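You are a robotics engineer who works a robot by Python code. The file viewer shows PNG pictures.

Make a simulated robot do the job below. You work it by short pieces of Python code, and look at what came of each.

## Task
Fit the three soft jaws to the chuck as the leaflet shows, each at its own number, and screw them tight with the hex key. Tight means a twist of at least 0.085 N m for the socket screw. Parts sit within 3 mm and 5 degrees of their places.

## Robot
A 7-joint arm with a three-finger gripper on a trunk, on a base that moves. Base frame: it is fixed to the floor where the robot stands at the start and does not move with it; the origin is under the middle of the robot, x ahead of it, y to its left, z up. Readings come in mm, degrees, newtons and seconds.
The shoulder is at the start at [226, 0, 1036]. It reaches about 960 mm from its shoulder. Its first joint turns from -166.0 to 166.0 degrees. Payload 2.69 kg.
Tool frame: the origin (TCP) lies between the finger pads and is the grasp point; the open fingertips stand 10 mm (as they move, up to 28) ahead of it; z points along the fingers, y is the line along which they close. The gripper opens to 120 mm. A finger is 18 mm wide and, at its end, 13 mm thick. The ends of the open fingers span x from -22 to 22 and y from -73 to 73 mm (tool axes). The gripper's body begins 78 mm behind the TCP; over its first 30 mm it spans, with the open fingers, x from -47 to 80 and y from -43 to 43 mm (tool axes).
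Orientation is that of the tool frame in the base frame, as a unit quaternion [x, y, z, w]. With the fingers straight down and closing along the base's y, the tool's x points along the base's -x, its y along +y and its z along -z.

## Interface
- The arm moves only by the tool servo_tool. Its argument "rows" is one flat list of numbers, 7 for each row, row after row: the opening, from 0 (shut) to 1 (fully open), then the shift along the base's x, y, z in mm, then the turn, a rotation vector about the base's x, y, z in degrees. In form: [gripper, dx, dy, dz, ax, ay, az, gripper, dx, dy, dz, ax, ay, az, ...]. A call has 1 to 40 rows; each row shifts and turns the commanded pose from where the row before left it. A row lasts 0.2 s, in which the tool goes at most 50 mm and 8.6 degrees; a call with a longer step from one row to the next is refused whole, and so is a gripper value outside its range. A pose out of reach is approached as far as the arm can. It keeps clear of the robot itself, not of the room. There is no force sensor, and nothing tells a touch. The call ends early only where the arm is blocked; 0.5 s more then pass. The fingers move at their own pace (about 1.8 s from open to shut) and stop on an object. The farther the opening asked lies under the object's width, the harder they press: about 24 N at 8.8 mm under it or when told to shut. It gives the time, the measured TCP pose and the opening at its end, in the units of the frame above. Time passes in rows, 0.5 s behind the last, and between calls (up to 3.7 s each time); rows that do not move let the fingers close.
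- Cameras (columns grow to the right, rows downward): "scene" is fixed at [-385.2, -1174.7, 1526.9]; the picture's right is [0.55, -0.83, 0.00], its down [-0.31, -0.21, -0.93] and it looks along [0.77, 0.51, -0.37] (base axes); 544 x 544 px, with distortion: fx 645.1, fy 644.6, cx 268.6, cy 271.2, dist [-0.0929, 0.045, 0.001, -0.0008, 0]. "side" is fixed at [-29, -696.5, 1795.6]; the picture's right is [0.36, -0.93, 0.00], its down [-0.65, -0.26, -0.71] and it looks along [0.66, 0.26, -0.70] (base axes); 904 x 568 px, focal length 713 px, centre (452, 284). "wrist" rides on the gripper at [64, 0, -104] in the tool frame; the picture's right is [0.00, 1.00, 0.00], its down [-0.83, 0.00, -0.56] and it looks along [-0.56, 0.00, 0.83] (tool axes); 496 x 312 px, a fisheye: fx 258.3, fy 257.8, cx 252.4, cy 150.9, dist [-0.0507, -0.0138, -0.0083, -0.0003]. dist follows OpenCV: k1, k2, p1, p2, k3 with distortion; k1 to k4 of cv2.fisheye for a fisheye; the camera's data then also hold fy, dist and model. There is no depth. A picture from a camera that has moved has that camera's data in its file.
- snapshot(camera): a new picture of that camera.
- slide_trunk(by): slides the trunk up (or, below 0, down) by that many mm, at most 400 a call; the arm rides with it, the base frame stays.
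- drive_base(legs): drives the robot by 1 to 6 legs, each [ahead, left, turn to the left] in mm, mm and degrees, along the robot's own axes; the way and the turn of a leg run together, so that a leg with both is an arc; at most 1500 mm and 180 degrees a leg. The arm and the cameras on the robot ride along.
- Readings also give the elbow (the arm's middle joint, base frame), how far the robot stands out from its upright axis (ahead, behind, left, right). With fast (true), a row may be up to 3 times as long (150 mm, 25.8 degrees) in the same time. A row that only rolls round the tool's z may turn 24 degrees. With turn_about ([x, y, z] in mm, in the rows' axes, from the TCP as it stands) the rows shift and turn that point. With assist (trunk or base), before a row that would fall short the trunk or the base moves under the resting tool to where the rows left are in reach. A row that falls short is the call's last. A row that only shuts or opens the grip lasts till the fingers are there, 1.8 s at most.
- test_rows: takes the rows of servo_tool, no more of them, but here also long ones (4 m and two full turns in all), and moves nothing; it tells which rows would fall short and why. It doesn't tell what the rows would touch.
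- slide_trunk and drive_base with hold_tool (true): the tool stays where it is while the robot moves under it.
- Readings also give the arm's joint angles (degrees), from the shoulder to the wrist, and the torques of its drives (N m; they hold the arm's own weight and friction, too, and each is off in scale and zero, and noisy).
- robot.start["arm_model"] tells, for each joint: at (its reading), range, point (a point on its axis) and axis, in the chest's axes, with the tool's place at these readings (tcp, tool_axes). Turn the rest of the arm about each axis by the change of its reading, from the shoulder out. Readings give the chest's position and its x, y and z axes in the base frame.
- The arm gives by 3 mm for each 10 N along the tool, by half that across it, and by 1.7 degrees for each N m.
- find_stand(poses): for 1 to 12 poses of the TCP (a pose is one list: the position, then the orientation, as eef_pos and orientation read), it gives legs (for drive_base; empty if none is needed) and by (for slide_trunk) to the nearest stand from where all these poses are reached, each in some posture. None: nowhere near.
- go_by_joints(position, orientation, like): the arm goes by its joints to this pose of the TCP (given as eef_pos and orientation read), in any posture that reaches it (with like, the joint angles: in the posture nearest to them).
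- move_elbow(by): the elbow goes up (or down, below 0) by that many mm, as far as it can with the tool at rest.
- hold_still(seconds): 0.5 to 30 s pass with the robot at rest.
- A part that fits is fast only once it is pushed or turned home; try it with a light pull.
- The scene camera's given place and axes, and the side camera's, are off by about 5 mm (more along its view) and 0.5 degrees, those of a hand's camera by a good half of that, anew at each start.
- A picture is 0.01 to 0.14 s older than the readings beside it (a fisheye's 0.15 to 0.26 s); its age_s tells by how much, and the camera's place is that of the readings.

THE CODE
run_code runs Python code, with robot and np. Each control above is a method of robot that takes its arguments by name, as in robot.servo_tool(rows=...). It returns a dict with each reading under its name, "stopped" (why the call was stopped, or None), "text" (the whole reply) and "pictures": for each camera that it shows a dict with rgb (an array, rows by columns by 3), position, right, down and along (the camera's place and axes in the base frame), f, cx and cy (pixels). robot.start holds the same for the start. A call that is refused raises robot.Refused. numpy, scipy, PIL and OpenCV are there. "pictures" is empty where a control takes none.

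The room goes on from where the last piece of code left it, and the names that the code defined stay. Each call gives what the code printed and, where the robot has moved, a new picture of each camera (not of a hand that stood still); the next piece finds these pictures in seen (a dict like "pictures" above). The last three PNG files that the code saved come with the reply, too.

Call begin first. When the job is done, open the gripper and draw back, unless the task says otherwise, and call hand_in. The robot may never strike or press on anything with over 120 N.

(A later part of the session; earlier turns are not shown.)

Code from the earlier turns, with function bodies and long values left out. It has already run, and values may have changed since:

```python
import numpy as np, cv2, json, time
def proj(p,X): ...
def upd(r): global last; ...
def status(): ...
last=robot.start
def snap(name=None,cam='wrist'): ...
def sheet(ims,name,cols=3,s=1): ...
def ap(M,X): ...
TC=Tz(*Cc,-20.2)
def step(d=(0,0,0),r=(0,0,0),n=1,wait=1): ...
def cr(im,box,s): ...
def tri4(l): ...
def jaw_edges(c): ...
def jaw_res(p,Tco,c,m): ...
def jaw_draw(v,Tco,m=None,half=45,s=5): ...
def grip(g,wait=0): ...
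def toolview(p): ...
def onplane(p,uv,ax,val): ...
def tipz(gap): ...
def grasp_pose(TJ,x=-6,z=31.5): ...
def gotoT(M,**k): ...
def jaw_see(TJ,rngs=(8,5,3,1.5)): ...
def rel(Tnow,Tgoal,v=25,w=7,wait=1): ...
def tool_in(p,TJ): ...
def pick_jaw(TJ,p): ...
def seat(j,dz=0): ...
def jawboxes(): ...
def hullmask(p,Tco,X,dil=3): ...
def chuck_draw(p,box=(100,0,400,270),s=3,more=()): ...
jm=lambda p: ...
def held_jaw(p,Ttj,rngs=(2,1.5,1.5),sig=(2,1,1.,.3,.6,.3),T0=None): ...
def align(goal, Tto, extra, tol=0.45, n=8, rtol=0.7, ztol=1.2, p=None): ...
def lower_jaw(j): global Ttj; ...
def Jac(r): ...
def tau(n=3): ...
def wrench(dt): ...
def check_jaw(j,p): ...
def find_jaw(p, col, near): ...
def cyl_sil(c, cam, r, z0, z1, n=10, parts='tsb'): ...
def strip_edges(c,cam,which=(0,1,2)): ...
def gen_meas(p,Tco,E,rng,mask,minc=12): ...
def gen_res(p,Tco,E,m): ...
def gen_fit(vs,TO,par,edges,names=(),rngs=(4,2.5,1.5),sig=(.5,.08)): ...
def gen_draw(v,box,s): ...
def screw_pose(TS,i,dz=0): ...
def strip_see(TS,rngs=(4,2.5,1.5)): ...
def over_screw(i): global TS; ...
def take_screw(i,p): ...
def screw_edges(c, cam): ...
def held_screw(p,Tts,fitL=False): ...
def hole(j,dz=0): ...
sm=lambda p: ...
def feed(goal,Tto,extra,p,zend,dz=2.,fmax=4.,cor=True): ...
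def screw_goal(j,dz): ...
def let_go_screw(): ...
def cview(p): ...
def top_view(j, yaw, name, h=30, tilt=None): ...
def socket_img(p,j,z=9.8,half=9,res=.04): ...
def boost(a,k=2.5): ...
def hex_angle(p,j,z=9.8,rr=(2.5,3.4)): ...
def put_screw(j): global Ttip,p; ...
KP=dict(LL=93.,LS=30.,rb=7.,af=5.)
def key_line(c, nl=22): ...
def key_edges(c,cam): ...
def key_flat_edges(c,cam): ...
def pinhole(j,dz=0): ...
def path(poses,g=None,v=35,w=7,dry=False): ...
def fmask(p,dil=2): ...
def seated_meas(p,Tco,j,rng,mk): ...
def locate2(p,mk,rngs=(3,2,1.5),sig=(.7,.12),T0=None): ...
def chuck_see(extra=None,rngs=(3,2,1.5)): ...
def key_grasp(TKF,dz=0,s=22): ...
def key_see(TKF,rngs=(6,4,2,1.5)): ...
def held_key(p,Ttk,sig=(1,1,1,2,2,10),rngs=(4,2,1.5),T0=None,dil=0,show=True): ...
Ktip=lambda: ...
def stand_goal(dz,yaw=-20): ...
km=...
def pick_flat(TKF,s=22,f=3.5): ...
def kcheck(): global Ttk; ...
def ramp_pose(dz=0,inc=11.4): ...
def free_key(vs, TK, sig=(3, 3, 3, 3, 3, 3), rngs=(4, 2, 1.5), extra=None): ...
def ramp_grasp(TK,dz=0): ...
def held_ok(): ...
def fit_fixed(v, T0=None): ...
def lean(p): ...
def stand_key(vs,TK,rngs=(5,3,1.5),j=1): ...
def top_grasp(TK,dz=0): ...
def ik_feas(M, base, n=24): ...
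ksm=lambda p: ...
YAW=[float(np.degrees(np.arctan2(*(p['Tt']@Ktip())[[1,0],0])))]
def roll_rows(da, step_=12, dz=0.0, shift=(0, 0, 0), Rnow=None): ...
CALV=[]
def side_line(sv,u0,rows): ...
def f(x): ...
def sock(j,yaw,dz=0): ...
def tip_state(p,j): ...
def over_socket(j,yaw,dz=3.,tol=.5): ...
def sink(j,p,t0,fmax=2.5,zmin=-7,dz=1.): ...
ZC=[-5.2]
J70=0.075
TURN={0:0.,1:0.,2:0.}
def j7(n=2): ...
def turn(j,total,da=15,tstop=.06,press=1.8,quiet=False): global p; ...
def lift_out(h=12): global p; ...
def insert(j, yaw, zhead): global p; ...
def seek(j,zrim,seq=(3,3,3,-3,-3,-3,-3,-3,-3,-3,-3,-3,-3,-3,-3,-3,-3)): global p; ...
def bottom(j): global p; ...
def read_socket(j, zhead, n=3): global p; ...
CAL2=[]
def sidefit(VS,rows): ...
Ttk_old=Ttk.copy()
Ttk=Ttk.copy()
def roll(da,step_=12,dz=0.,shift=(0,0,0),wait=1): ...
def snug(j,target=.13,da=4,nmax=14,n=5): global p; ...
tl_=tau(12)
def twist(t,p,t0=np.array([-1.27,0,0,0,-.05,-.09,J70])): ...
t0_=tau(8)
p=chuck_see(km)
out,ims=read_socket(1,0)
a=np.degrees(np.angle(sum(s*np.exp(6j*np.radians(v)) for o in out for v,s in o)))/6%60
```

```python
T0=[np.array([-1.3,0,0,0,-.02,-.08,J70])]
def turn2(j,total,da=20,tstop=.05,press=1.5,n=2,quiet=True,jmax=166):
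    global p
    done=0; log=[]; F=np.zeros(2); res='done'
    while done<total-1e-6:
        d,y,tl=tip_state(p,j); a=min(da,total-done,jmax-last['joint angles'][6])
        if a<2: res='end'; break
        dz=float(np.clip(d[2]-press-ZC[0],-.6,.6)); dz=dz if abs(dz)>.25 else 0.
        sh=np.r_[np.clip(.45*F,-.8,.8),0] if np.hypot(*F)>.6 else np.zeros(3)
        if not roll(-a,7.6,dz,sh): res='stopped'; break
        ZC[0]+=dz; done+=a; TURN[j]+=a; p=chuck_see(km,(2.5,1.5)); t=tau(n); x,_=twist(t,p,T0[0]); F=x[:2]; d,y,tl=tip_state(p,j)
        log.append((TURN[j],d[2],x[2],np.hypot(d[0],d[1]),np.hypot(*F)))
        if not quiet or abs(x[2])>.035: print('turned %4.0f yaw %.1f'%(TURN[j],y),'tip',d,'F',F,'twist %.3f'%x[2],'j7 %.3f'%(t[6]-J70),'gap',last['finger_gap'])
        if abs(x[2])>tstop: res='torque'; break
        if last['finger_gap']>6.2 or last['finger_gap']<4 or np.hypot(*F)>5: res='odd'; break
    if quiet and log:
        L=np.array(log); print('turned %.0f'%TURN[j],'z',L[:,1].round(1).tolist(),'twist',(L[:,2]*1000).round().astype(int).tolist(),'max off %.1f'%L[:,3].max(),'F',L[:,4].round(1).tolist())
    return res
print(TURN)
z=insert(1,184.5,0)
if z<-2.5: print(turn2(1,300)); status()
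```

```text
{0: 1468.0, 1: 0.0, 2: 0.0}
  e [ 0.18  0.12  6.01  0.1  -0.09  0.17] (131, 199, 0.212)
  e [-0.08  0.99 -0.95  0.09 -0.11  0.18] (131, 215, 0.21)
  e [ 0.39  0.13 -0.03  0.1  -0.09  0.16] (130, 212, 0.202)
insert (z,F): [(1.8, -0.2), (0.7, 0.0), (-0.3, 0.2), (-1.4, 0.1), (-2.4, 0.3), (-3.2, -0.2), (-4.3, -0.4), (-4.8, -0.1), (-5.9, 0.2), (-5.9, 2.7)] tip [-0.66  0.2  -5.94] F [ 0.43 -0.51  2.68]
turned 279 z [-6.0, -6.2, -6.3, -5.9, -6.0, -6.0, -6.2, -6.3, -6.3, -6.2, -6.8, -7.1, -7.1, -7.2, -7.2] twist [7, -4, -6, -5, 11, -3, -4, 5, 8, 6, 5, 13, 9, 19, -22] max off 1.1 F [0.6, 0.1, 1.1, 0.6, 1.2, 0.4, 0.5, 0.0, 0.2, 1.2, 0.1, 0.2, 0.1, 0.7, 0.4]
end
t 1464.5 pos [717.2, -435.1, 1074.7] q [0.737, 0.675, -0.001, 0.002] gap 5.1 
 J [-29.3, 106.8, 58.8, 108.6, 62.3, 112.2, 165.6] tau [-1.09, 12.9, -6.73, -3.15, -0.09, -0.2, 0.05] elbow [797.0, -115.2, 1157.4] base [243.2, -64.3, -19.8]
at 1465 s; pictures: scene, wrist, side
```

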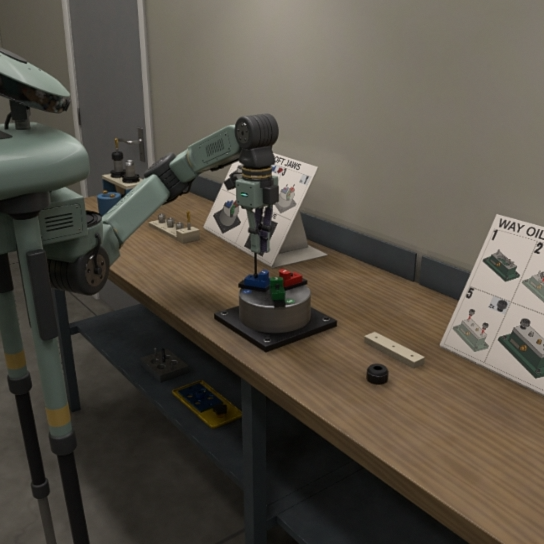

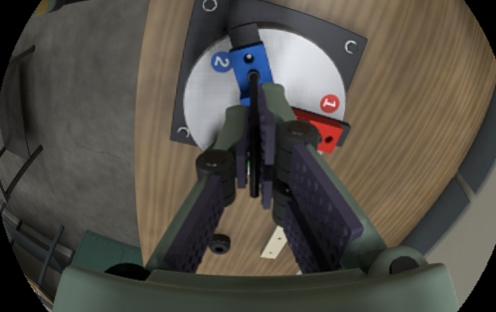

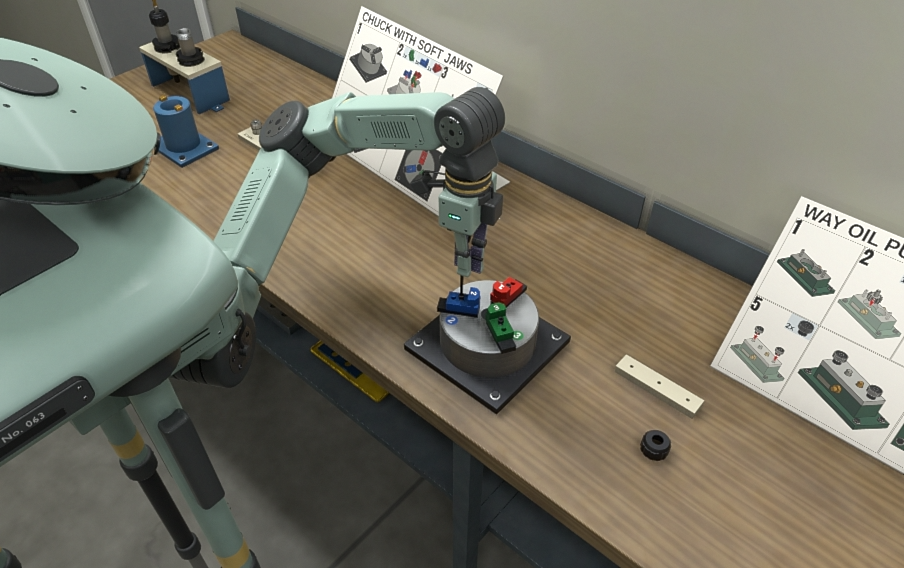

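```python
yexit=YAW[0]; print(yexit, tip_state(p,1))
lift_out(26); print(tip_state(p,1))
out,ims=read_socket(1,-2.5); print(out); sheet(ims,'a.png',cols=3)
def hexmean(out): return np.degrees(np.angle(sum(s*np.exp(6j*np.radians(v)) for o in out for v,s in o)))/6%60
print(hexmean(out)); p=chuck_see(km); held_key(p,Ttk)
sv=snap(cam='side'); sc=snap(cam='scene')
sheet([cr(sv,(435,265,545,355),8)],'b.png',cols=1)
sheet([cr(sc,(235,255,315,315),10)],'c.png',cols=1)
```

```text
-94.69999999999999 (array([-0.08,  0.65, -7.17]), -94.96941742342075, array([-0.17,  0.24]))
(array([-0.25, -0.43, 18.02]), -93.34651121364472, array([-0.08,  0.27]))
[[(5.4, 0.52), (50.9, 0.49), (51.3, 0.85)], [(54.2, 0.6), (47.6, 0.7), (45.0, 0.64)], [(8.4, 0.77), (59.5, 0.96), (52.7, 1.0)]]
54.602151276282214
key: corner [ 6.39 -0.33 -3.54] tip [ 6.55 -0.19 88.96] short end [-26.81   0.18  -3.48] 43 0.26
at 1478 s; pictures: scene, wrist, side, a.png, b.png, c.png
```

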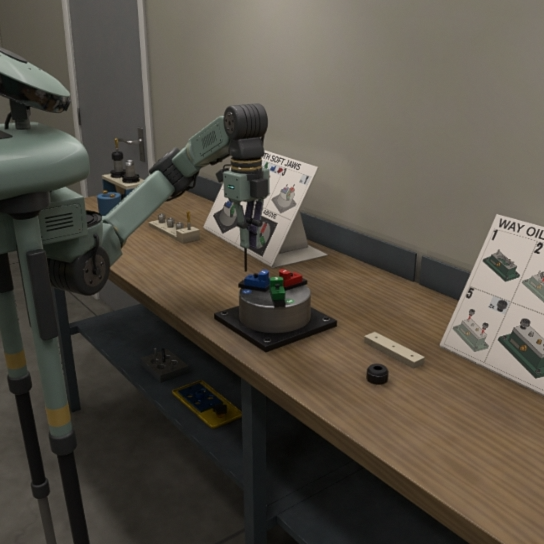

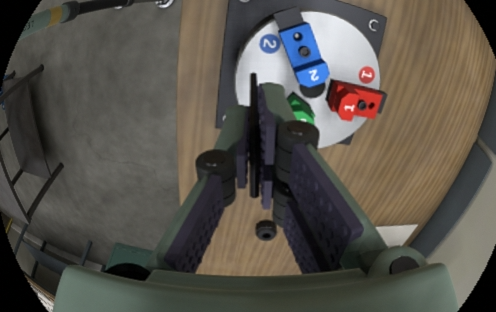

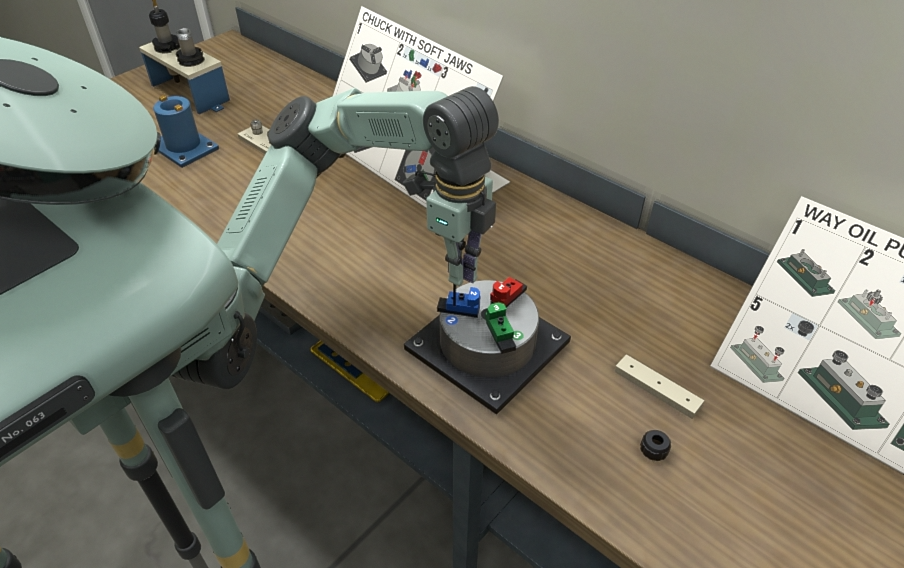

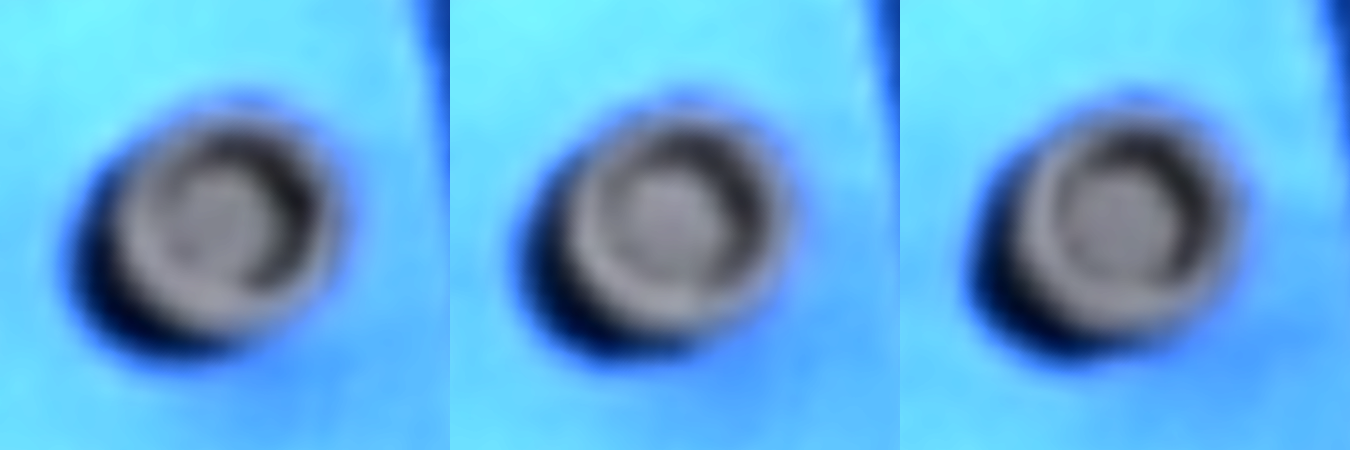

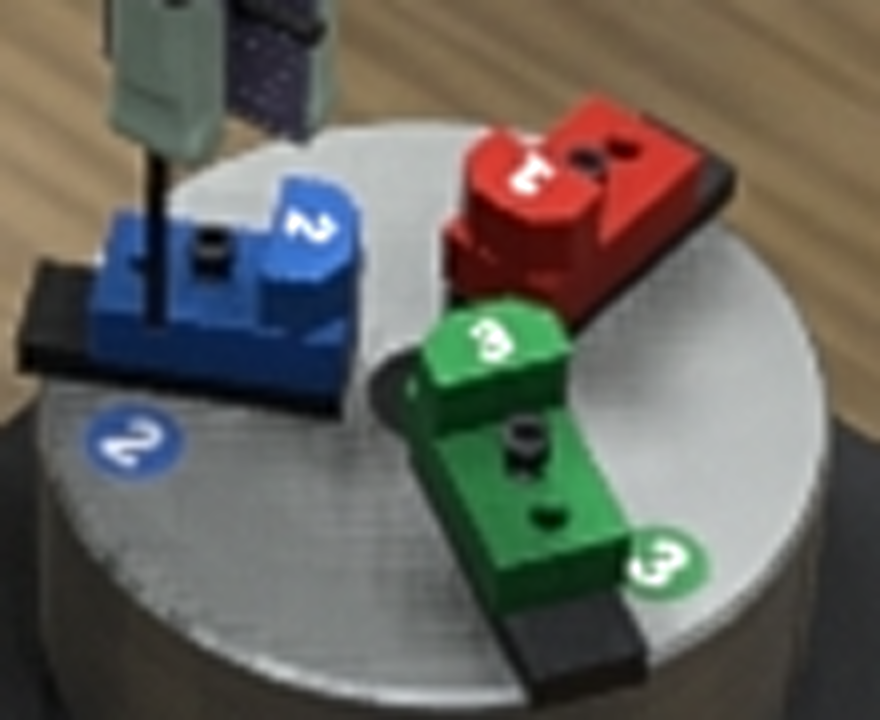

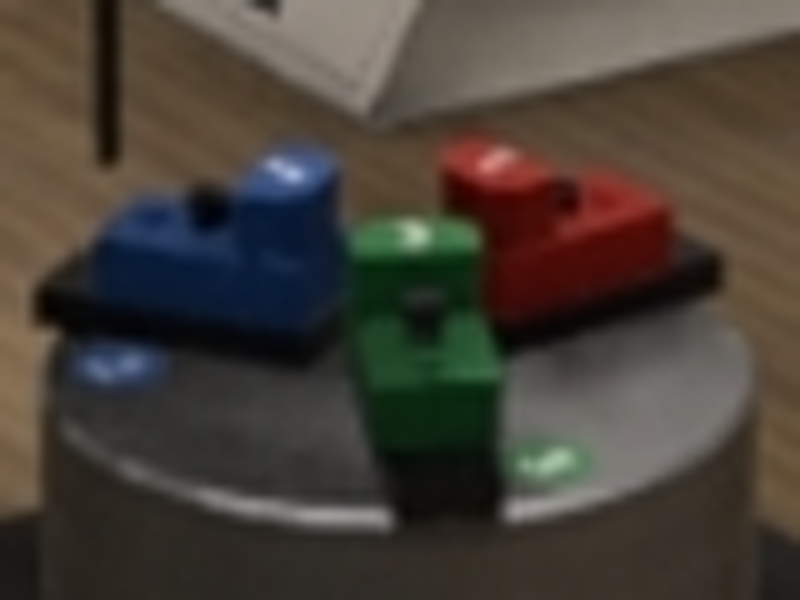

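```python
status(); p=chuck_see(km); d,y,tl=tip_state(p,1); print(d,y,tl); YAW[0]=y
def tip_px(v):
    g=v['rgb'].astype(float).mean(2); 
    bg=np.median(g[64:69,251:257]); col=g[66:80,253:255].mean(1); fg=np.median(g[78:84,253:255])
    a=np.clip((col-fg)/(bg-fg),0,1); row=66-.5+a.sum()
    xs=np.arange(247,260); w=np.clip(1-(g[75:80,247:260].mean(0)-fg)/(np.interp(xs,[247,259],[g[75:80,247].mean(),g[75:80,259].mean()])-fg),0,1)
    bg2=np.median(g[199:203,253:257]); fg2=np.median(g[186:192,253:256]); a2=np.clip((g[190:201,253:256].mean(1)-fg2)/(bg2-fg2),0,1); r2=201-.5-a2.sum()
    return round(row,2),round(float((xs*w).sum()/w.sum()),2),round(r2,2),round(bg),round(bg2)
for c in CALV[:4]+CAL2+[p]: print(tip_px(c))
sheet([cr(c,(222,50,284,210),5) for c in [CALV[0],CAL2[5],p]],'a.png',cols=3)
```

```text
t 1477.7 pos [671.7, -439.4, 1100.9] q [0.779, 0.626, -0.001, 0.001] gap 5.1 
 J [-25.2, 109.1, 55.0, 109.5, 57.8, 113.5, 165.3] tau [-1.3, 13.0, -7.19, -4.21, -0.01, -0.08, 0.07] elbow [791.1, -139.8, 1172.8] base [243.2, -64.3, -19.8]
[-45.37  -5.08  18.9 ] -102.48026548292975 [-0.06  0.34]
(np.float64(72.61), 253.28, np.float64(194.77), 211, 107)
(np.float64(72.62), 253.33, np.float64(194.37), 210, 101)
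(np.float64(72.67), 253.35, np.float64(194.85), 237, 94)
(np.float64(72.7), 253.34, np.float64(194.49), 234, 121)
(np.float64(71.42), 253.14, np.float64(195.67), 210, 79)
(np.float64(71.49), 253.32, np.float64(195.91), 231, 100)
(np.float64(71.8), 253.33, np.float64(196.16), 255, 159)
(np.float64(71.68), 253.2, np.float64(195.82), 249, 95)
(np.float64(71.67), 253.16, np.float64(195.84), 213, 94)
(np.float64(71.62), 253.08, np.float64(196.42), 203, 106)
(np.float64(72.48), 252.93, np.float64(197.77), 209, 115)
at 1478 s; pictures: scene, wrist, side, a.png
```

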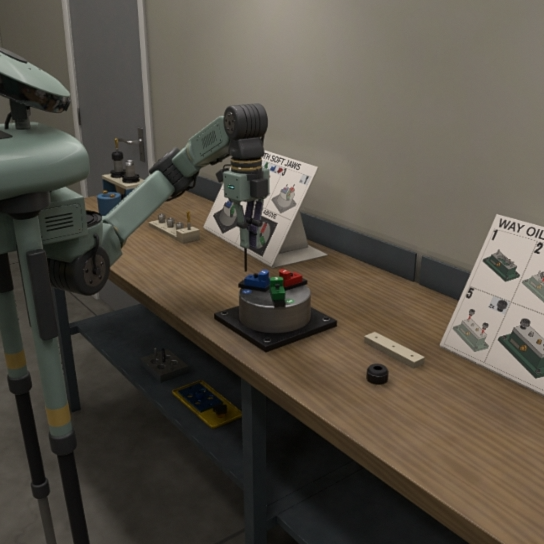

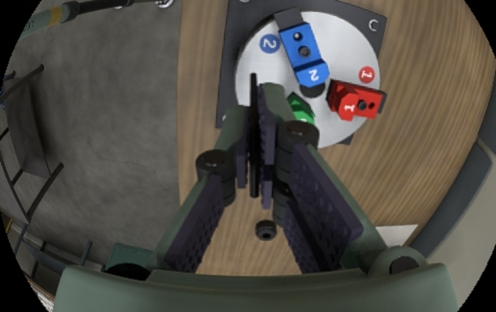

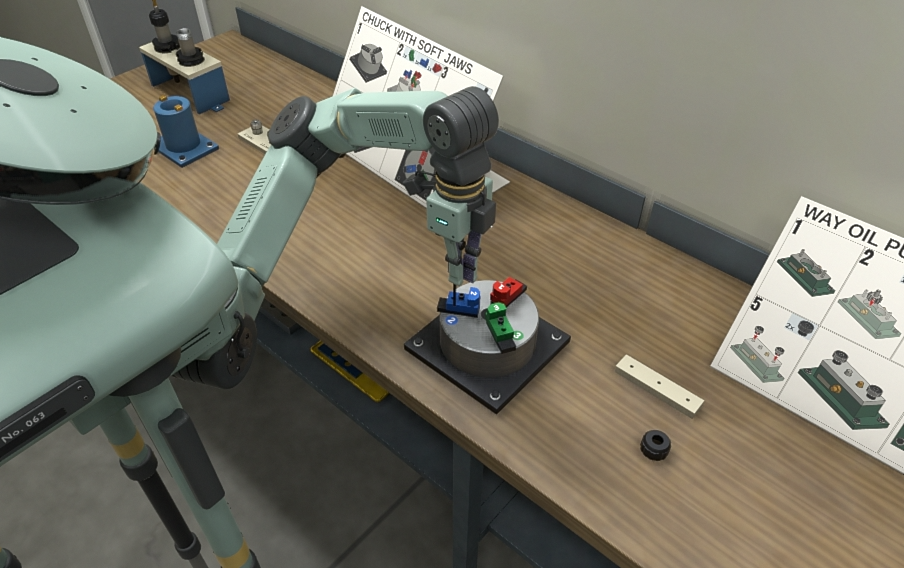

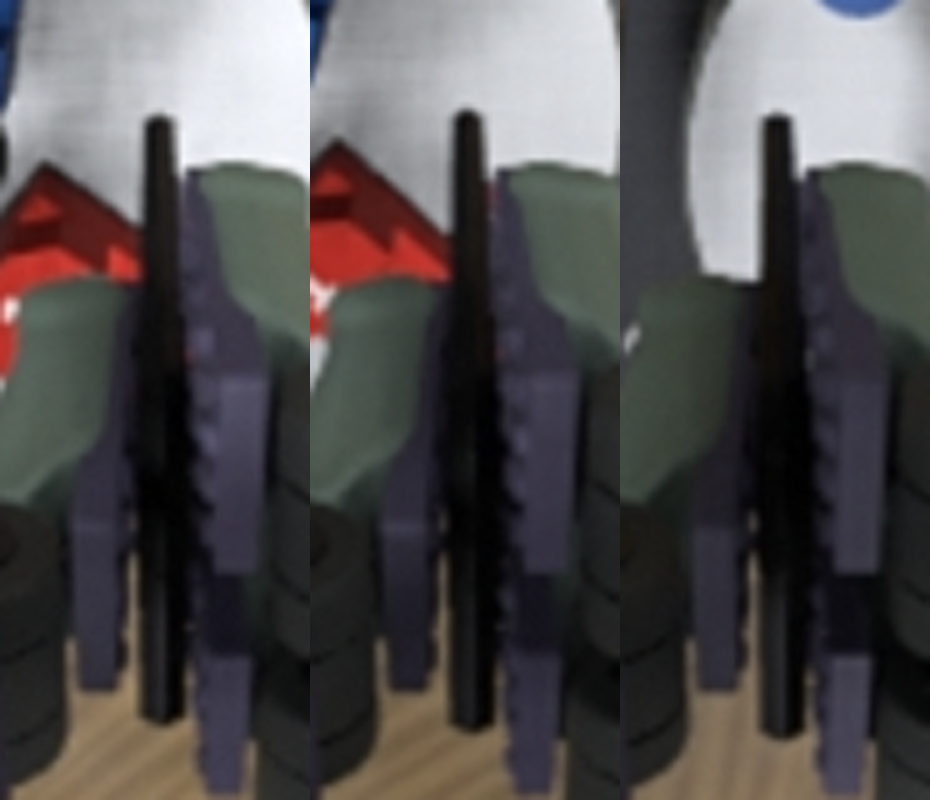

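```python
def tip_row(c):
    sv=c['sv']; M=c['Tt']@Ttk_old; uv=proj(sv,ap(M,[[0,0,-KP['LL']],[0,0,-KP['LL']+5]])); g=sv['rgb'].astype(float).mean(2)
    r0=int(uv[0,1])-6; u0=int(uv[0,0])-12+np.argmin(g[r0,int(uv[0,0])-12:int(uv[0,0])+6]); rows=np.arange(r0-3,r0+13); S=[]
    for r in rows:
        xs=np.arange(u0-6,u0+7); v=g[r,xs]; bg=np.polyval(np.polyfit(xs[[0,1,2,-3,-2,-1]],v[[0,1,2,-3,-2,-1]],1),xs); S.append((1-v/bg)[3:-3].sum())
    S=np.array(S); return rows[0]-.5+np.clip(S/np.median(S[:4]),-.2,1.2).sum()
def tip_z(VS,xy):
    o=[]
    for c in VS:
        uv=proj(c['sv'],ap(c['Tt'],[[xy[0],xy[1],88],[xy[0],xy[1],78]])); o.append((tip_row(c)-uv[0,1])/(uv[0,1]-uv[1,1])*10+88)
    return np.array(o)
def calibrate(yaws=(-65,-20,25,70,115,160)):
    global p
    X=ap(TC,[22,45,60]); p=chuck_see(km); now=(p['Tt']@Ktip())[:3,3]
    if now[2]<X[2]-3: step((0,0,X[2]-now[2]),n=4); now[2]=X[2]
    step(np.r_[(X-now)[:2],0],n=5); step((0,0,X[2]-now[2]),n=2); C=[]
    for y in yaws:
        if abs(y-YAW[0])>1: roll(y-YAW[0],15)
        p=chuck_see(km); p['sv']=snap(cam='side'); C.append(p)
    x=sidefit(C,list(range(249,262))); z=tip_z(C,x[:2]); print('z',z,z.mean()); print([tip_px(c)[:3] for c in C]); return C,x,z
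print(tip_z(CALV,(7.1,0)).mean(),tip_z(CAL2,(8.3,-.4)).mean())
CAL3,x3,z3=calibrate()
```

```text
88.7667549204948 88.74504857839007
code75:6: RuntimeWarning: invalid value encountered in scalar divide
  d=np.clip(1-v/bg-.15,0,None); out.append((xs*d).sum()/d.sum())
Traceback (most recent call last):
  File "code107", line 23, in <module>
    CAL3,x3,z3=calibrate()
               ~~~~~~~~~^^
  File "code107", line 21, in calibrate
    x=sidefit(C,list(range(249,262))); z=tip_z(C,x[:2]); print('z',z,z.mean()); print([tip_px(c)[:3] for c in C]); return C,x,z
  File "code90", line 14, in sidefit
    s=least_squares(f,[7,0,7,0,0,0]); print(s.x.round(2),np.std(s.fun).round(3), s.fun[:-2].reshape(len(VS),-1).mean(1).round(2)); return s.x
ValueError: Residuals are not finite in the initial point.
at 1493 s; pictures: scene, wrist, side
```

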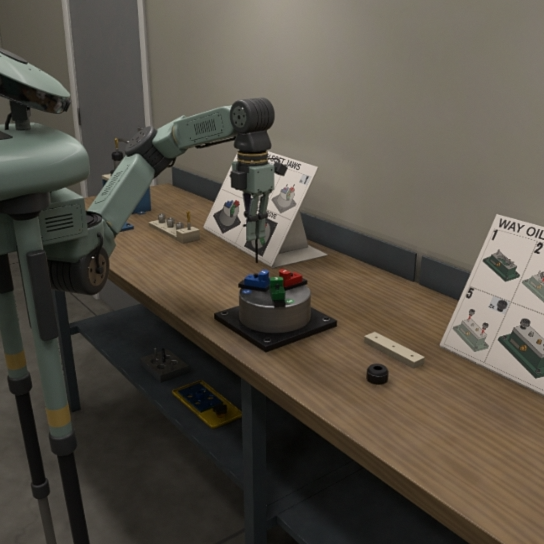

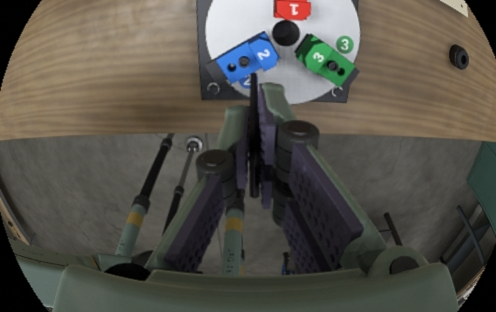

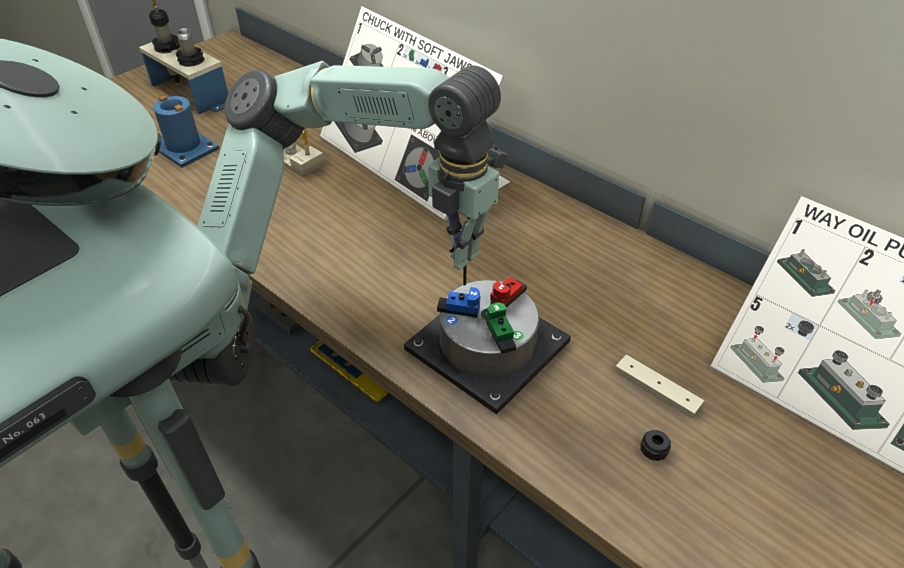

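```python
status(); p=chuck_see(km); print(tip_state(p,1),YAW)
YAW[0]+=(tip_state(p,1)[1]-YAW[0]+180)%360-180
CAL3,x3,z3=calibrate((160,115,70,25,-20,-65)); print([ (c['Tt']@Ktip())[:3,3] for c in CAL3])
```

```text
t 1493.1 pos [706.3, -432.5, 1107.0] q [0.985, -0.172, -0.001, 0.001] gap 5.1 
 J [-34.6, 119.1, 61.5, 105.8, 52.7, 105.5, -84.0] tau [-1.22, 11.72, -7.16, -5.09, -0.01, -0.09, 0.1] elbow [765.5, -94.4, 1225.5] base [243.2, -64.3, -19.8]
(array([-4.85, -6.75, 26.05]), 160.1323569832, array([0.34, 0.18])) [160.0]
[ 8.18 -0.73  7.22  0.74 -4.91  0.09] 0.076 [-0.06  0.08  0.01 -0.07  0.02  0.02]
z [86.96 87.97 88.46 87.7  87.31 87.34] 87.62318313061063
[(np.float64(72.43), 253.07, np.float64(196.91)), (np.float64(72.42), 253.21, np.float64(197.01)), (np.float64(72.6), 253.18, np.float64(197.47)), (np.float64(72.63), 253.1, np.float64(196.55)), (np.float64(72.51), 253.09, np.float64(197.48)), (np.float64(72.46), 253.0, np.float64(197.61))]
[array([ 762.71, -438.25, 1018.09]), array([ 763.06, -437.84, 1017.51]), array([ 763.44, -437.6 , 1017.66]), array([ 764.29, -438.23, 1018.41]), array([ 763.99, -438.27, 1017.89]), array([ 763.96, -438.07, 1018.1 ])]
at 1506 s; pictures: scene, wrist, side
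```

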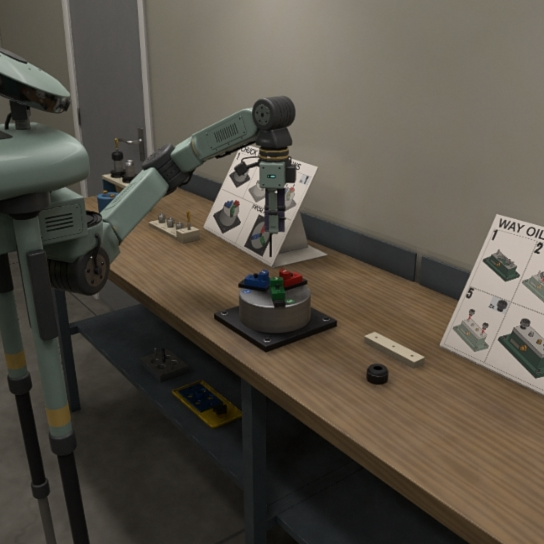

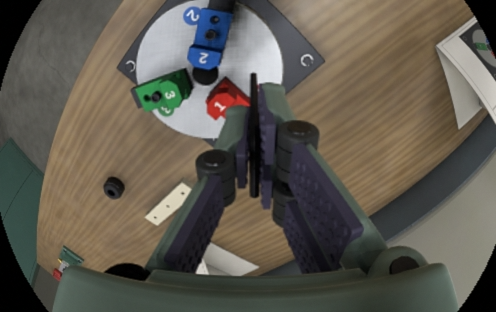

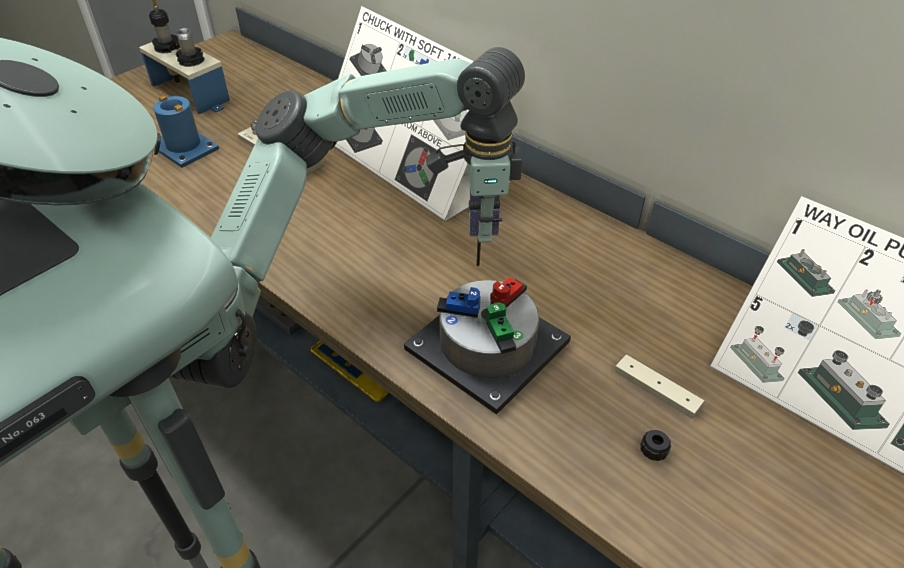

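```python
Ttk[:3,3]=[8.1,-0.5,-5.65]
def send(rows,**kw):
    r=None
    for i in range(0,len(rows),40):
        r=upd(robot.servo_tool(rows=[float(x) for row in rows[i:i+40] for x in row],**kw))
        if r['stopped'] or 'short' in r['text']: print('!! ',r['stopped'],r['text'][:300]); break
    return r
def insert2(j,yaw,zhead,zb):
    global p
    p=over_socket(j,yaw,zhead+2.,.55); t0=tau(3); T0[0]=np.r_[t0[:4],(t0[4:6]+[-.02,-.08])/2,J70]
    d,_,_=tip_state(p,j); zc=d[2]; out=[]
    while zc>zb-2.5:
        step((0,0,-1)); zc-=1; p=chuck_see(km,(2.5,1.5)); w=wrench(tau(1)-t0); d,y,tl=tip_state(p,j); out.append((round(float(d[2]),1),round(float(w[2]),1)))
        if w[2]>2.2: break
    ZC[0]=zc; print('insert (z,F):',out,'tip',d,'F',w[:3]); return d[2]
def lift2(h=6,back=2):
    global p
    step((0,0,1)); roll(back); step((0,0,h),n=5); p=chuck_see(km)
z=insert2(1,209,-.8,-6)
if z<-4.5:
    r=turn2(1,305,da=25.5,press=.8); print(r); yexit=YAW[0]; zb=tip_state(p,1)[0][2]; print(yexit,zb)
    if r in('done','end'): lift2(8); print(tip_state(p,1))
```

```text
e [ 1.23 -0.39  4.75  0.1  -0.17 -0.14] (164, 180, 0.19)
  e [-0.82 -0.56  0.53  0.11 -0.22 -0.14] (164, 176, 0.207)
  e [-0.18  0.07 -0.07  0.09 -0.2  -0.15] (165, 179, 0.19)
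insert (z,F): [(0.0, 0.1), (-0.6, 0.4), (-1.7, 0.3), (-2.6, 0.4), (-3.1, 1.8), (-4.4, -0.3), (-5.5, 0.5), (-5.8, 2.9)] tip [-0.02 -0.24 -5.82] F [0.04 0.01 2.88]
turned 581 z [-6.0, -6.1, -6.3, -6.0, -6.0, -6.2, -6.3, -6.2, -6.5, -6.8, -7.1, -7.1] twist [2, 22, 4, -1, -1, -3, 5, 5, 17, -3, -3, 2] max off 1.4 F [0.5, 0.4, 0.8, 0.6, 0.5, 1.0, 1.2, 1.2, 1.3, 1.0, 0.5, 0.4]
end
-92.9 -7.099019570327528
(array([-0.32, -0.91,  0.32]), -91.11649102258019, array([0.07, 0.03]))
at 1569 s; pictures: scene, wrist, side
```

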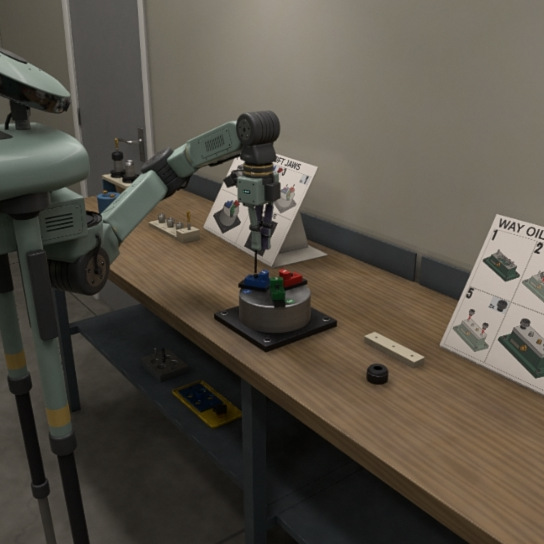

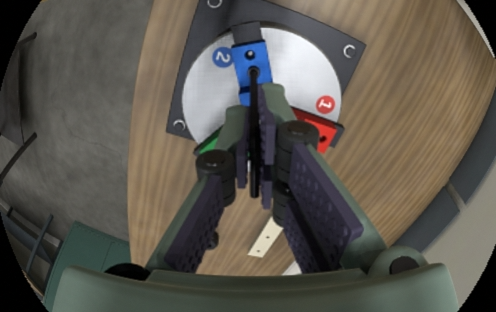

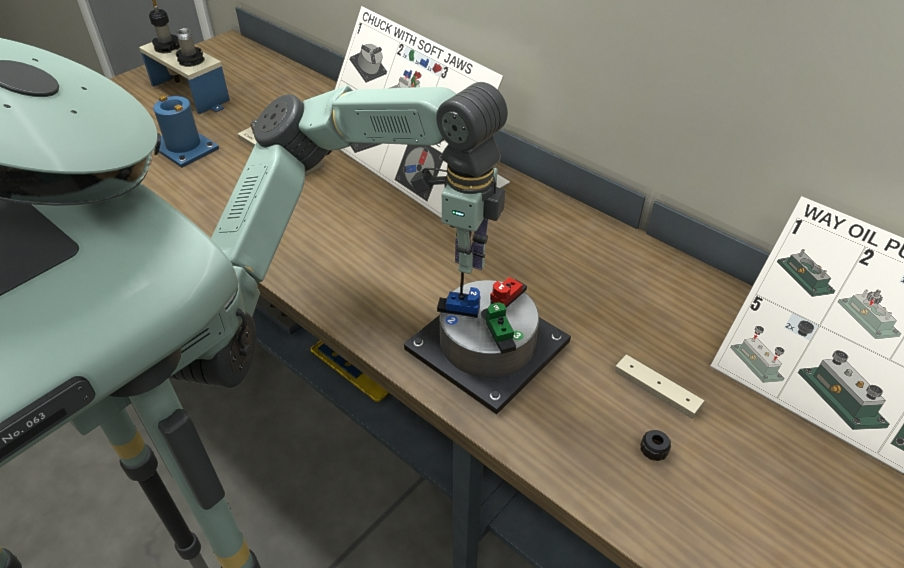

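```python
def stroke(j,yexit,zb,da=25.5,total=310,press=.8):
    global p
    step((0,0,3)); yaw=yexit+4.5+300
    z=insert2(j,yaw,zb+5.2,zb+.2)
    if z>zb+1.6: print('not in'); return 'rim',yexit,zb
    r=turn2(j,total,da=da,press=press,tstop=.045); ye=YAW[0]; z=tip_state(p,j)[0][2]; print(r,ye,z)
    if r=='end' or (r=='done' and total>=300): lift2(8)
    return r,ye,z
r,yexit,zb=stroke(1,yexit,zb)
if r in('done','end'): r,yexit,zb=stroke(1,yexit,zb,da=20.2)
print(r,yexit,zb,TURN)
```

```text
e [ 0.22  0.51  4.   -0.03 -0.16 -0.19] (165, 173, 0.226)
  e [ 0.21  0.52 -0.17 -0.03 -0.14 -0.2 ] (164, 165, 0.207)
  e [ 0.27 -0.49 -0.18 -0.05 -0.17 -0.23] (167, 164, 0.197)
  e [ 0.24 -0.42  0.77 -0.06 -0.17 -0.22] (166, 163, 0.192)
insert (z,F): [(-0.3, -0.2), (-1.8, 0.1), (-2.9, -0.1), (-3.6, 0.6), (-4.3, 1.4), (-5.7, -0.4), (-6.7, -0.1), (-6.8, 2.5)] tip [-0.05 -0.21 -6.78] F [ 0.17 -0.12  2.46]
turned 886 z [-6.9, -7.1, -7.3, -7.1, -7.2, -7.3, -7.4, -7.4, -7.5, -8.0, -8.4, -8.3] twist [-1, 11, -2, -2, 14, 8, 18, 16, 9, 20, 19, 16] max off 0.7 F [0.3, 0.6, 0.2, 0.5, 0.4, 0.3, 0.4, 0.6, 0.7, 0.7, 0.1, 0.2]
end -93.20000000000002 -8.349463210208341
  e [-0.24  0.4   3.4  -0.05 -0.21 -0.21] (165, 170, 0.218)
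  e [ 0.8   0.4   0.25 -0.05 -0.16 -0.28] (166, 171, 0.207)
  e [-0.25  0.4   0.25 -0.04 -0.18 -0.28] (166, 169, 0.203)
insert (z,F): [(-2.6, 0.0), (-2.6, 0.2), (-4.6, 0.1), (-5.4, 1.1), (-5.5, 0.7), (-7.5, 0.1), (-7.5, -0.1), (-8.0, 1.8), (-8.0, 2.7)] tip [-0.05 -0.18 -8.03] F [0.21 0.09 2.75]
turned 1193 z [-8.2, -8.4, -8.5, -8.6, -8.4, -8.3, -8.4, -8.6, -8.7, -8.7, -8.6, -9.1, -9.4, -9.5, -9.5, -9.4] twist [-6, 1, 1, 7, 0, 4, 13, -5, -6, 10, -4, -6, 6, 13, 6, 8] max off 1.6 F [0.8, 0.4, 0.2, 0.3, 0.5, 0.8, 0.3, 1.2, 0.5, 1.3, 1.3, 0.2, 1.5, 1.2, 0.3, 0.3]
end -95.29999999999998 -9.449495793708365
end -95.29999999999998 -9.449495793708365 {0: 1468.0, 1: 1192.5000000000007, 2: 0.0}
at 1701 s; pictures: scene, wrist, side
```

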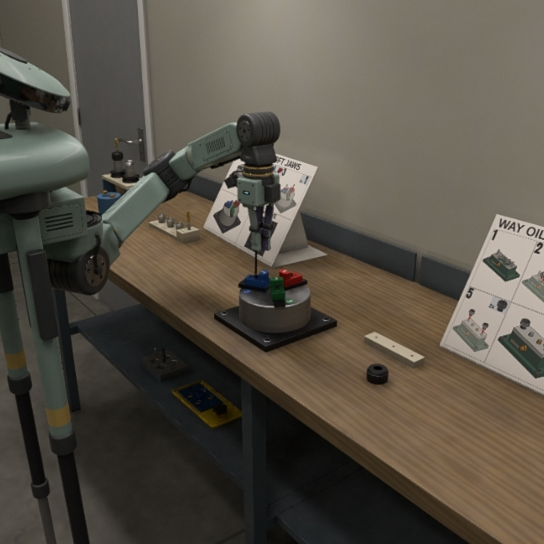

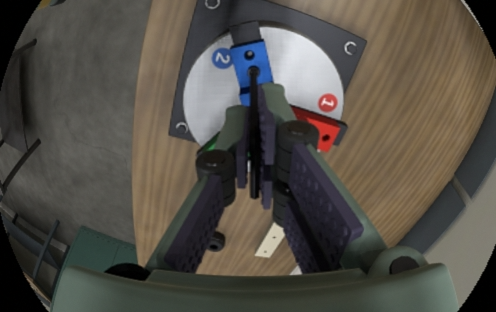

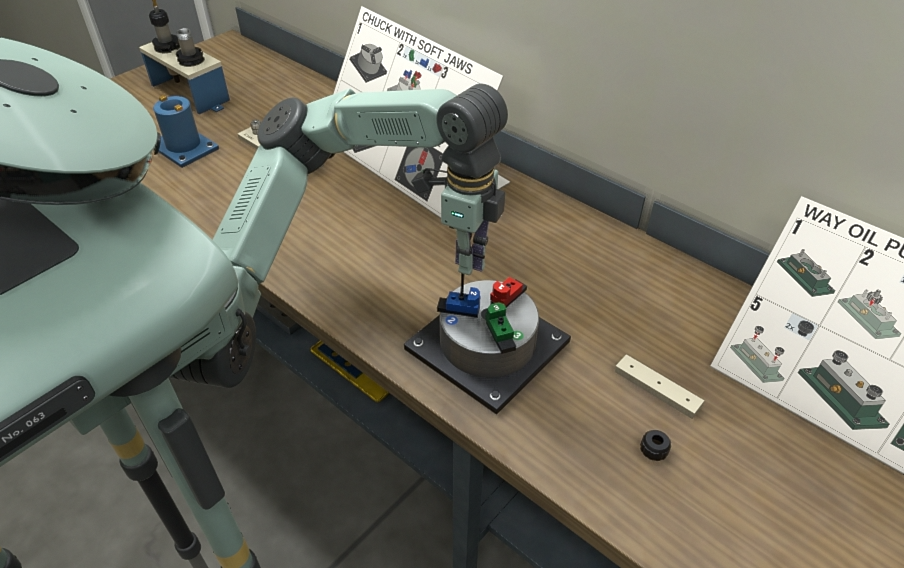

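```python
r,yexit,zb=stroke(1,yexit,zb,da=12,press=1.)
print(r,yexit,zb,TURN); status()
```

```text
e [ 0.41  0.83  3.78 -0.1  -0.03 -0.06] (162, 174, 0.22)
  e [ 0.52 -0.22 -0.4  -0.1   0.01 -0.07] (161, 177, 0.195)
  e [-0.62  0.76 -0.46 -0.08  0.   -0.08] (162, 170, 0.194)
  e [ 0.51  0.33 -0.06 -0.08 -0.04 -0.08] (161, 171, 0.216)
  e [ 0.51  0.34 -0.05 -0.09 -0.04 -0.08] (161, 176, 0.206)
  e [ 0.58 -0.65 -0.15 -0.09 -0.01 -0.09] (162, 180, 0.197)
  e [-0.44 -0.74  0.8  -0.08  0.02 -0.1 ] (164, 178, 0.195)
  e [-0.53  0.29 -0.31 -0.09 -0.02 -0.09] (163, 170, 0.196)
insert (z,F): [(-3.6, -0.1), (-4.8, -0.2), (-4.7, -0.0), (-5.8, 0.1), (-7.6, -0.0), (-9.1, 0.4), (-9.2, 2.6)] tip [ 0.74  0.31 -9.18] F [ 0.04 -0.57  2.64]
turned 1457 yaw -54.8 tip [ -0.22  -0.45 -10.74] F [ 0.29 -0.19] twist 0.046 j7 0.045 gap 5.1
turned 1457 z [-9.2, -9.4, -9.5, -9.6, -9.6, -9.9, -9.9, -9.7, -9.6, -9.6, -9.7, -9.7, -9.9, -9.9, -10.0, -9.9, -10.0, -10.0, -10.1, -10.5, -10.7, -10.7] twist [-5, 4, 16, -6, 8, -7, 0, 19, 5, 4, 13, 14, 4, 1, 5, 6, -9, 12, 11, -7, 27, 46] max off 1.3 F [0.7, 0.6, 0.5, 0.4, 0.6, 0.3, 0.0, 0.3, 0.5, 0.5, 0.6, 0.7, 0.1, 1.1, 0.1, 0.2, 0.7, 0.4, 0.4, 0.2, 1.0, 0.3]
torque -54.79999999999998 -10.736945168879515
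torque -54.79999999999998 -10.736945168879515 {0: 1468.0, 1: 1456.5000000000007, 2: 0.0}
t 1782.1 pos [723.2, -434.4, 1070.3] q [0.461, 0.887, 0.0, 0.001] gap 5.1 
 J [-31.7, 110.0, 61.5, 108.4, 60.6, 108.6, 128.3] tau [-1.22, 12.02, -6.18, -3.09, -0.11, -0.07, 0.11] elbow [784.2, -104.1, 1176.0] base [243.2, -64.3, -19.8]
at 1782 s; pictures: scene, wrist, side
```

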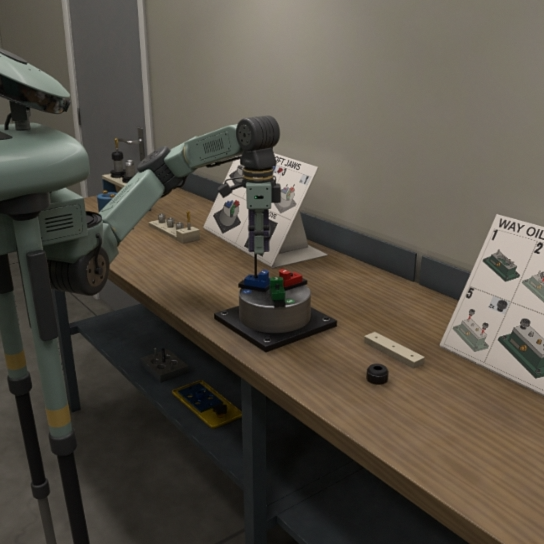

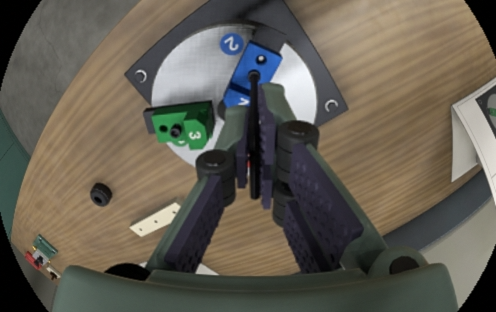

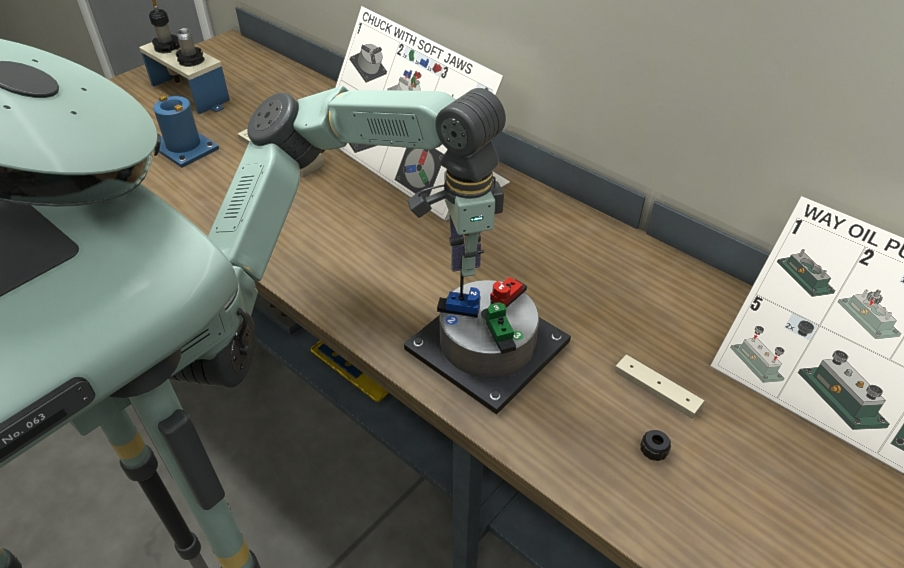

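```python
def snug2(j,target=.135,da=5,nmax=14,n=5,jmax=167):
    global p
    F=np.zeros(2)
    for i in range(nmax):
        a=min(da,jmax-last['joint angles'][6])
        if a<1.5: print('wrist at its end'); return 'end'
        sh=np.r_[np.clip(.4*F,-.7,.7),0] if np.hypot(*F)>.8 else np.zeros(3)
        if not roll(-a,7.6,0,sh): return 'stopped'
        TURN[j]+=a; p=chuck_see(km,(2.5,1.5)); t=tau(n); x,_=twist(t,p,T0[0]); F=x[:2]; d,y,tl=tip_state(p,j)
        print('turned %4.0f yaw %.1f'%(TURN[j],y),'tip',d,'F',F,'twist %.3f'%x[2],'j7 %.3f'%(t[6]-J70),'gap',last['finger_gap'])
        if x[2]>target:
            x,_=twist(tau(10),p,T0[0]); print('  again %.3f'%x[2])
            if x[2]>target-.008: return 'tight'
        if last['finger_gap']>6.3 or last['finger_gap']<4: return 'gap'
    return 'more'
print(snug2(1))
```

```text
turned 1462 yaw -59.5 tip [ -0.47  -0.5  -10.83] F [-0.09  1.27] twist 0.048 j7 0.043 gap 5.1
turned 1467 yaw -64.9 tip [ -0.35  -0.43 -10.88] F [-0.24 -0.5 ] twist 0.043 j7 0.047 gap 5.1
turned 1472 yaw -69.7 tip [ -0.41  -0.42 -10.86] F [-1.67  0.76] twist 0.072 j7 0.081 gap 5.1
turned 1477 yaw -74.8 tip [ -0.37  -0.3  -10.83] F [-1.02 -0.59] twist 0.056 j7 0.065 gap 5.1
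turned 1482 yaw -79.8 tip [ -0.78  -0.27 -10.84] F [0.52 0.43] twist 0.092 j7 0.087 gap 5.1
turned 1487 yaw -84.6 tip [ -0.7   -0.19 -10.77] F [ 0.01 -0.39] twist 0.093 j7 0.093 gap 5.1
turned 1492 yaw -89.7 tip [ -0.8   -0.11 -10.83] F [0.76 0.54] twist 0.123 j7 0.117 gap 5.1
turned 1497 yaw -94.5 tip [ -0.78  -0.02 -10.74] F [-1.22  0.88] twist 0.136 j7 0.145 gap 5.1
  again 0.087
wrist at its end
end
at 1817 s; pictures: scene, wrist, side
```

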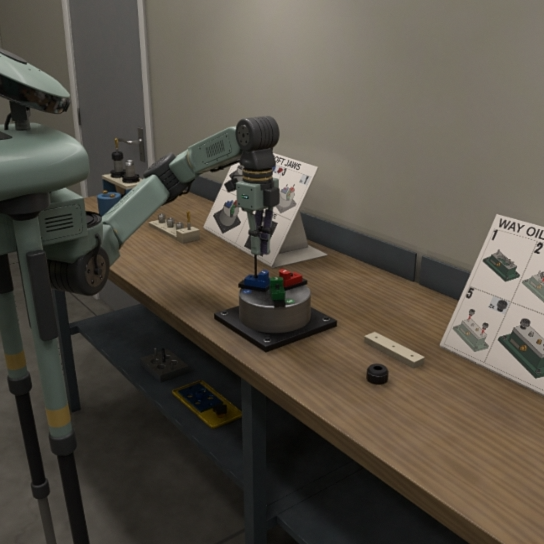

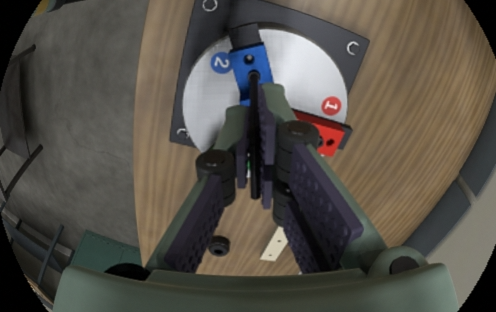

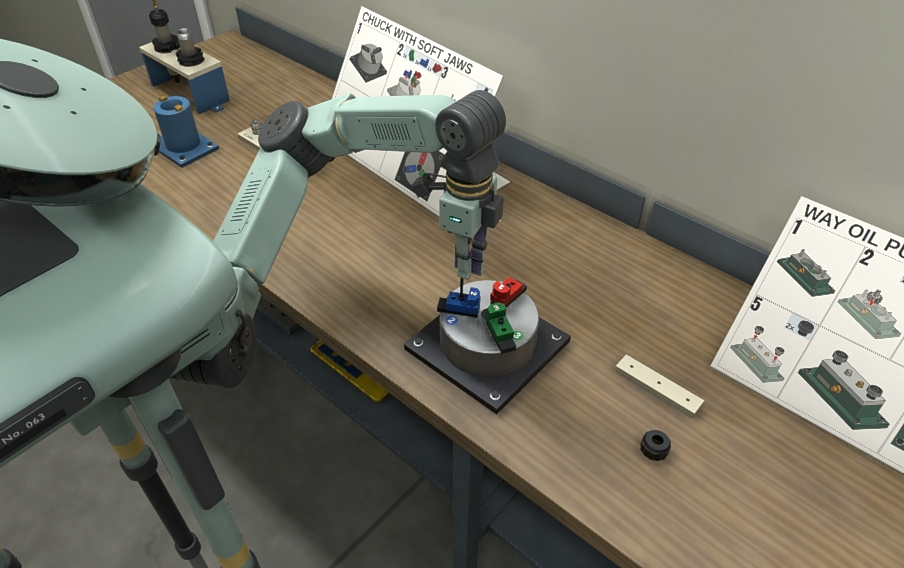

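```python
yexit=YAW[0]; zb=tip_state(p,1)[0][2]; print(yexit,zb,twist(tau(6),p,T0[0])[0])
lift2(8,4); print(tip_state(p,1)); step((0,0,3))
z=insert2(1,yexit+5.5+300,zb+5.2,zb+.2)
if z<zb+1.6: print(snug2(1,.135,3,14))
```

```text
-94.79999999999998 -10.744407718376806 [-0.85  0.76  0.07]
(array([-0.32, -0.36, -3.72]), -90.9058474968711, array([-0.  ,  0.19]))
  e [ 0.21  0.37  3.47 -0.01  0.04 -0.18] (168, 172, 0.221)
  e [ 0.28 -0.64  0.35 -0.02  0.03 -0.23] (167, 173, 0.213)
  e [ 0.24  0.32  0.3   0.01  0.07 -0.22] (167, 169, 0.218)
insert (z,F): [(-4.3, 0.1), (-5.4, 0.1), (-6.5, -0.3), (-7.6, 0.3), (-8.7, 0.2), (-8.6, -0.1), (-10.6, 0.4), (-10.6, 2.5)] tip [ -0.08   0.59 -10.56] F [-0.43 -0.37  2.54]
turned 1500 yaw -152.0 tip [ -0.     0.55 -10.54] F [-0.22  0.1 ] twist 0.005 j7 0.007 gap 5.1
turned 1503 yaw -154.8 tip [  0.15   0.7  -10.55] F [-0.52  0.52] twist 0.099 j7 0.105 gap 5.1
turned 1506 yaw -157.9 tip [  0.18   0.82 -10.56] F [-0.14  0.04] twist 0.118 j7 0.119 gap 5.1
turned 1509 yaw -160.7 tip [  0.2    0.8  -10.58] F [0.36 0.66] twist 0.121 j7 0.125 gap 5.1
turned 1512 yaw -164.0 tip [  0.26   0.84 -10.63] F [0.07 0.31] twist 0.165 j7 0.167 gap 5.1
  again 0.118
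turned 1515 yaw -167.1 tip [  0.3    0.75 -10.62] F [1.59 0.6 ] twist 0.162 j7 0.163 gap 5.1
  again 0.123
turned 1518 yaw -169.7 tip [  0.23   0.69 -10.62] F [0.39 0.44] twist 0.190 j7 0.193 gap 5.1
  again 0.153
tight
at 1888 s; pictures: scene, wrist, side
```

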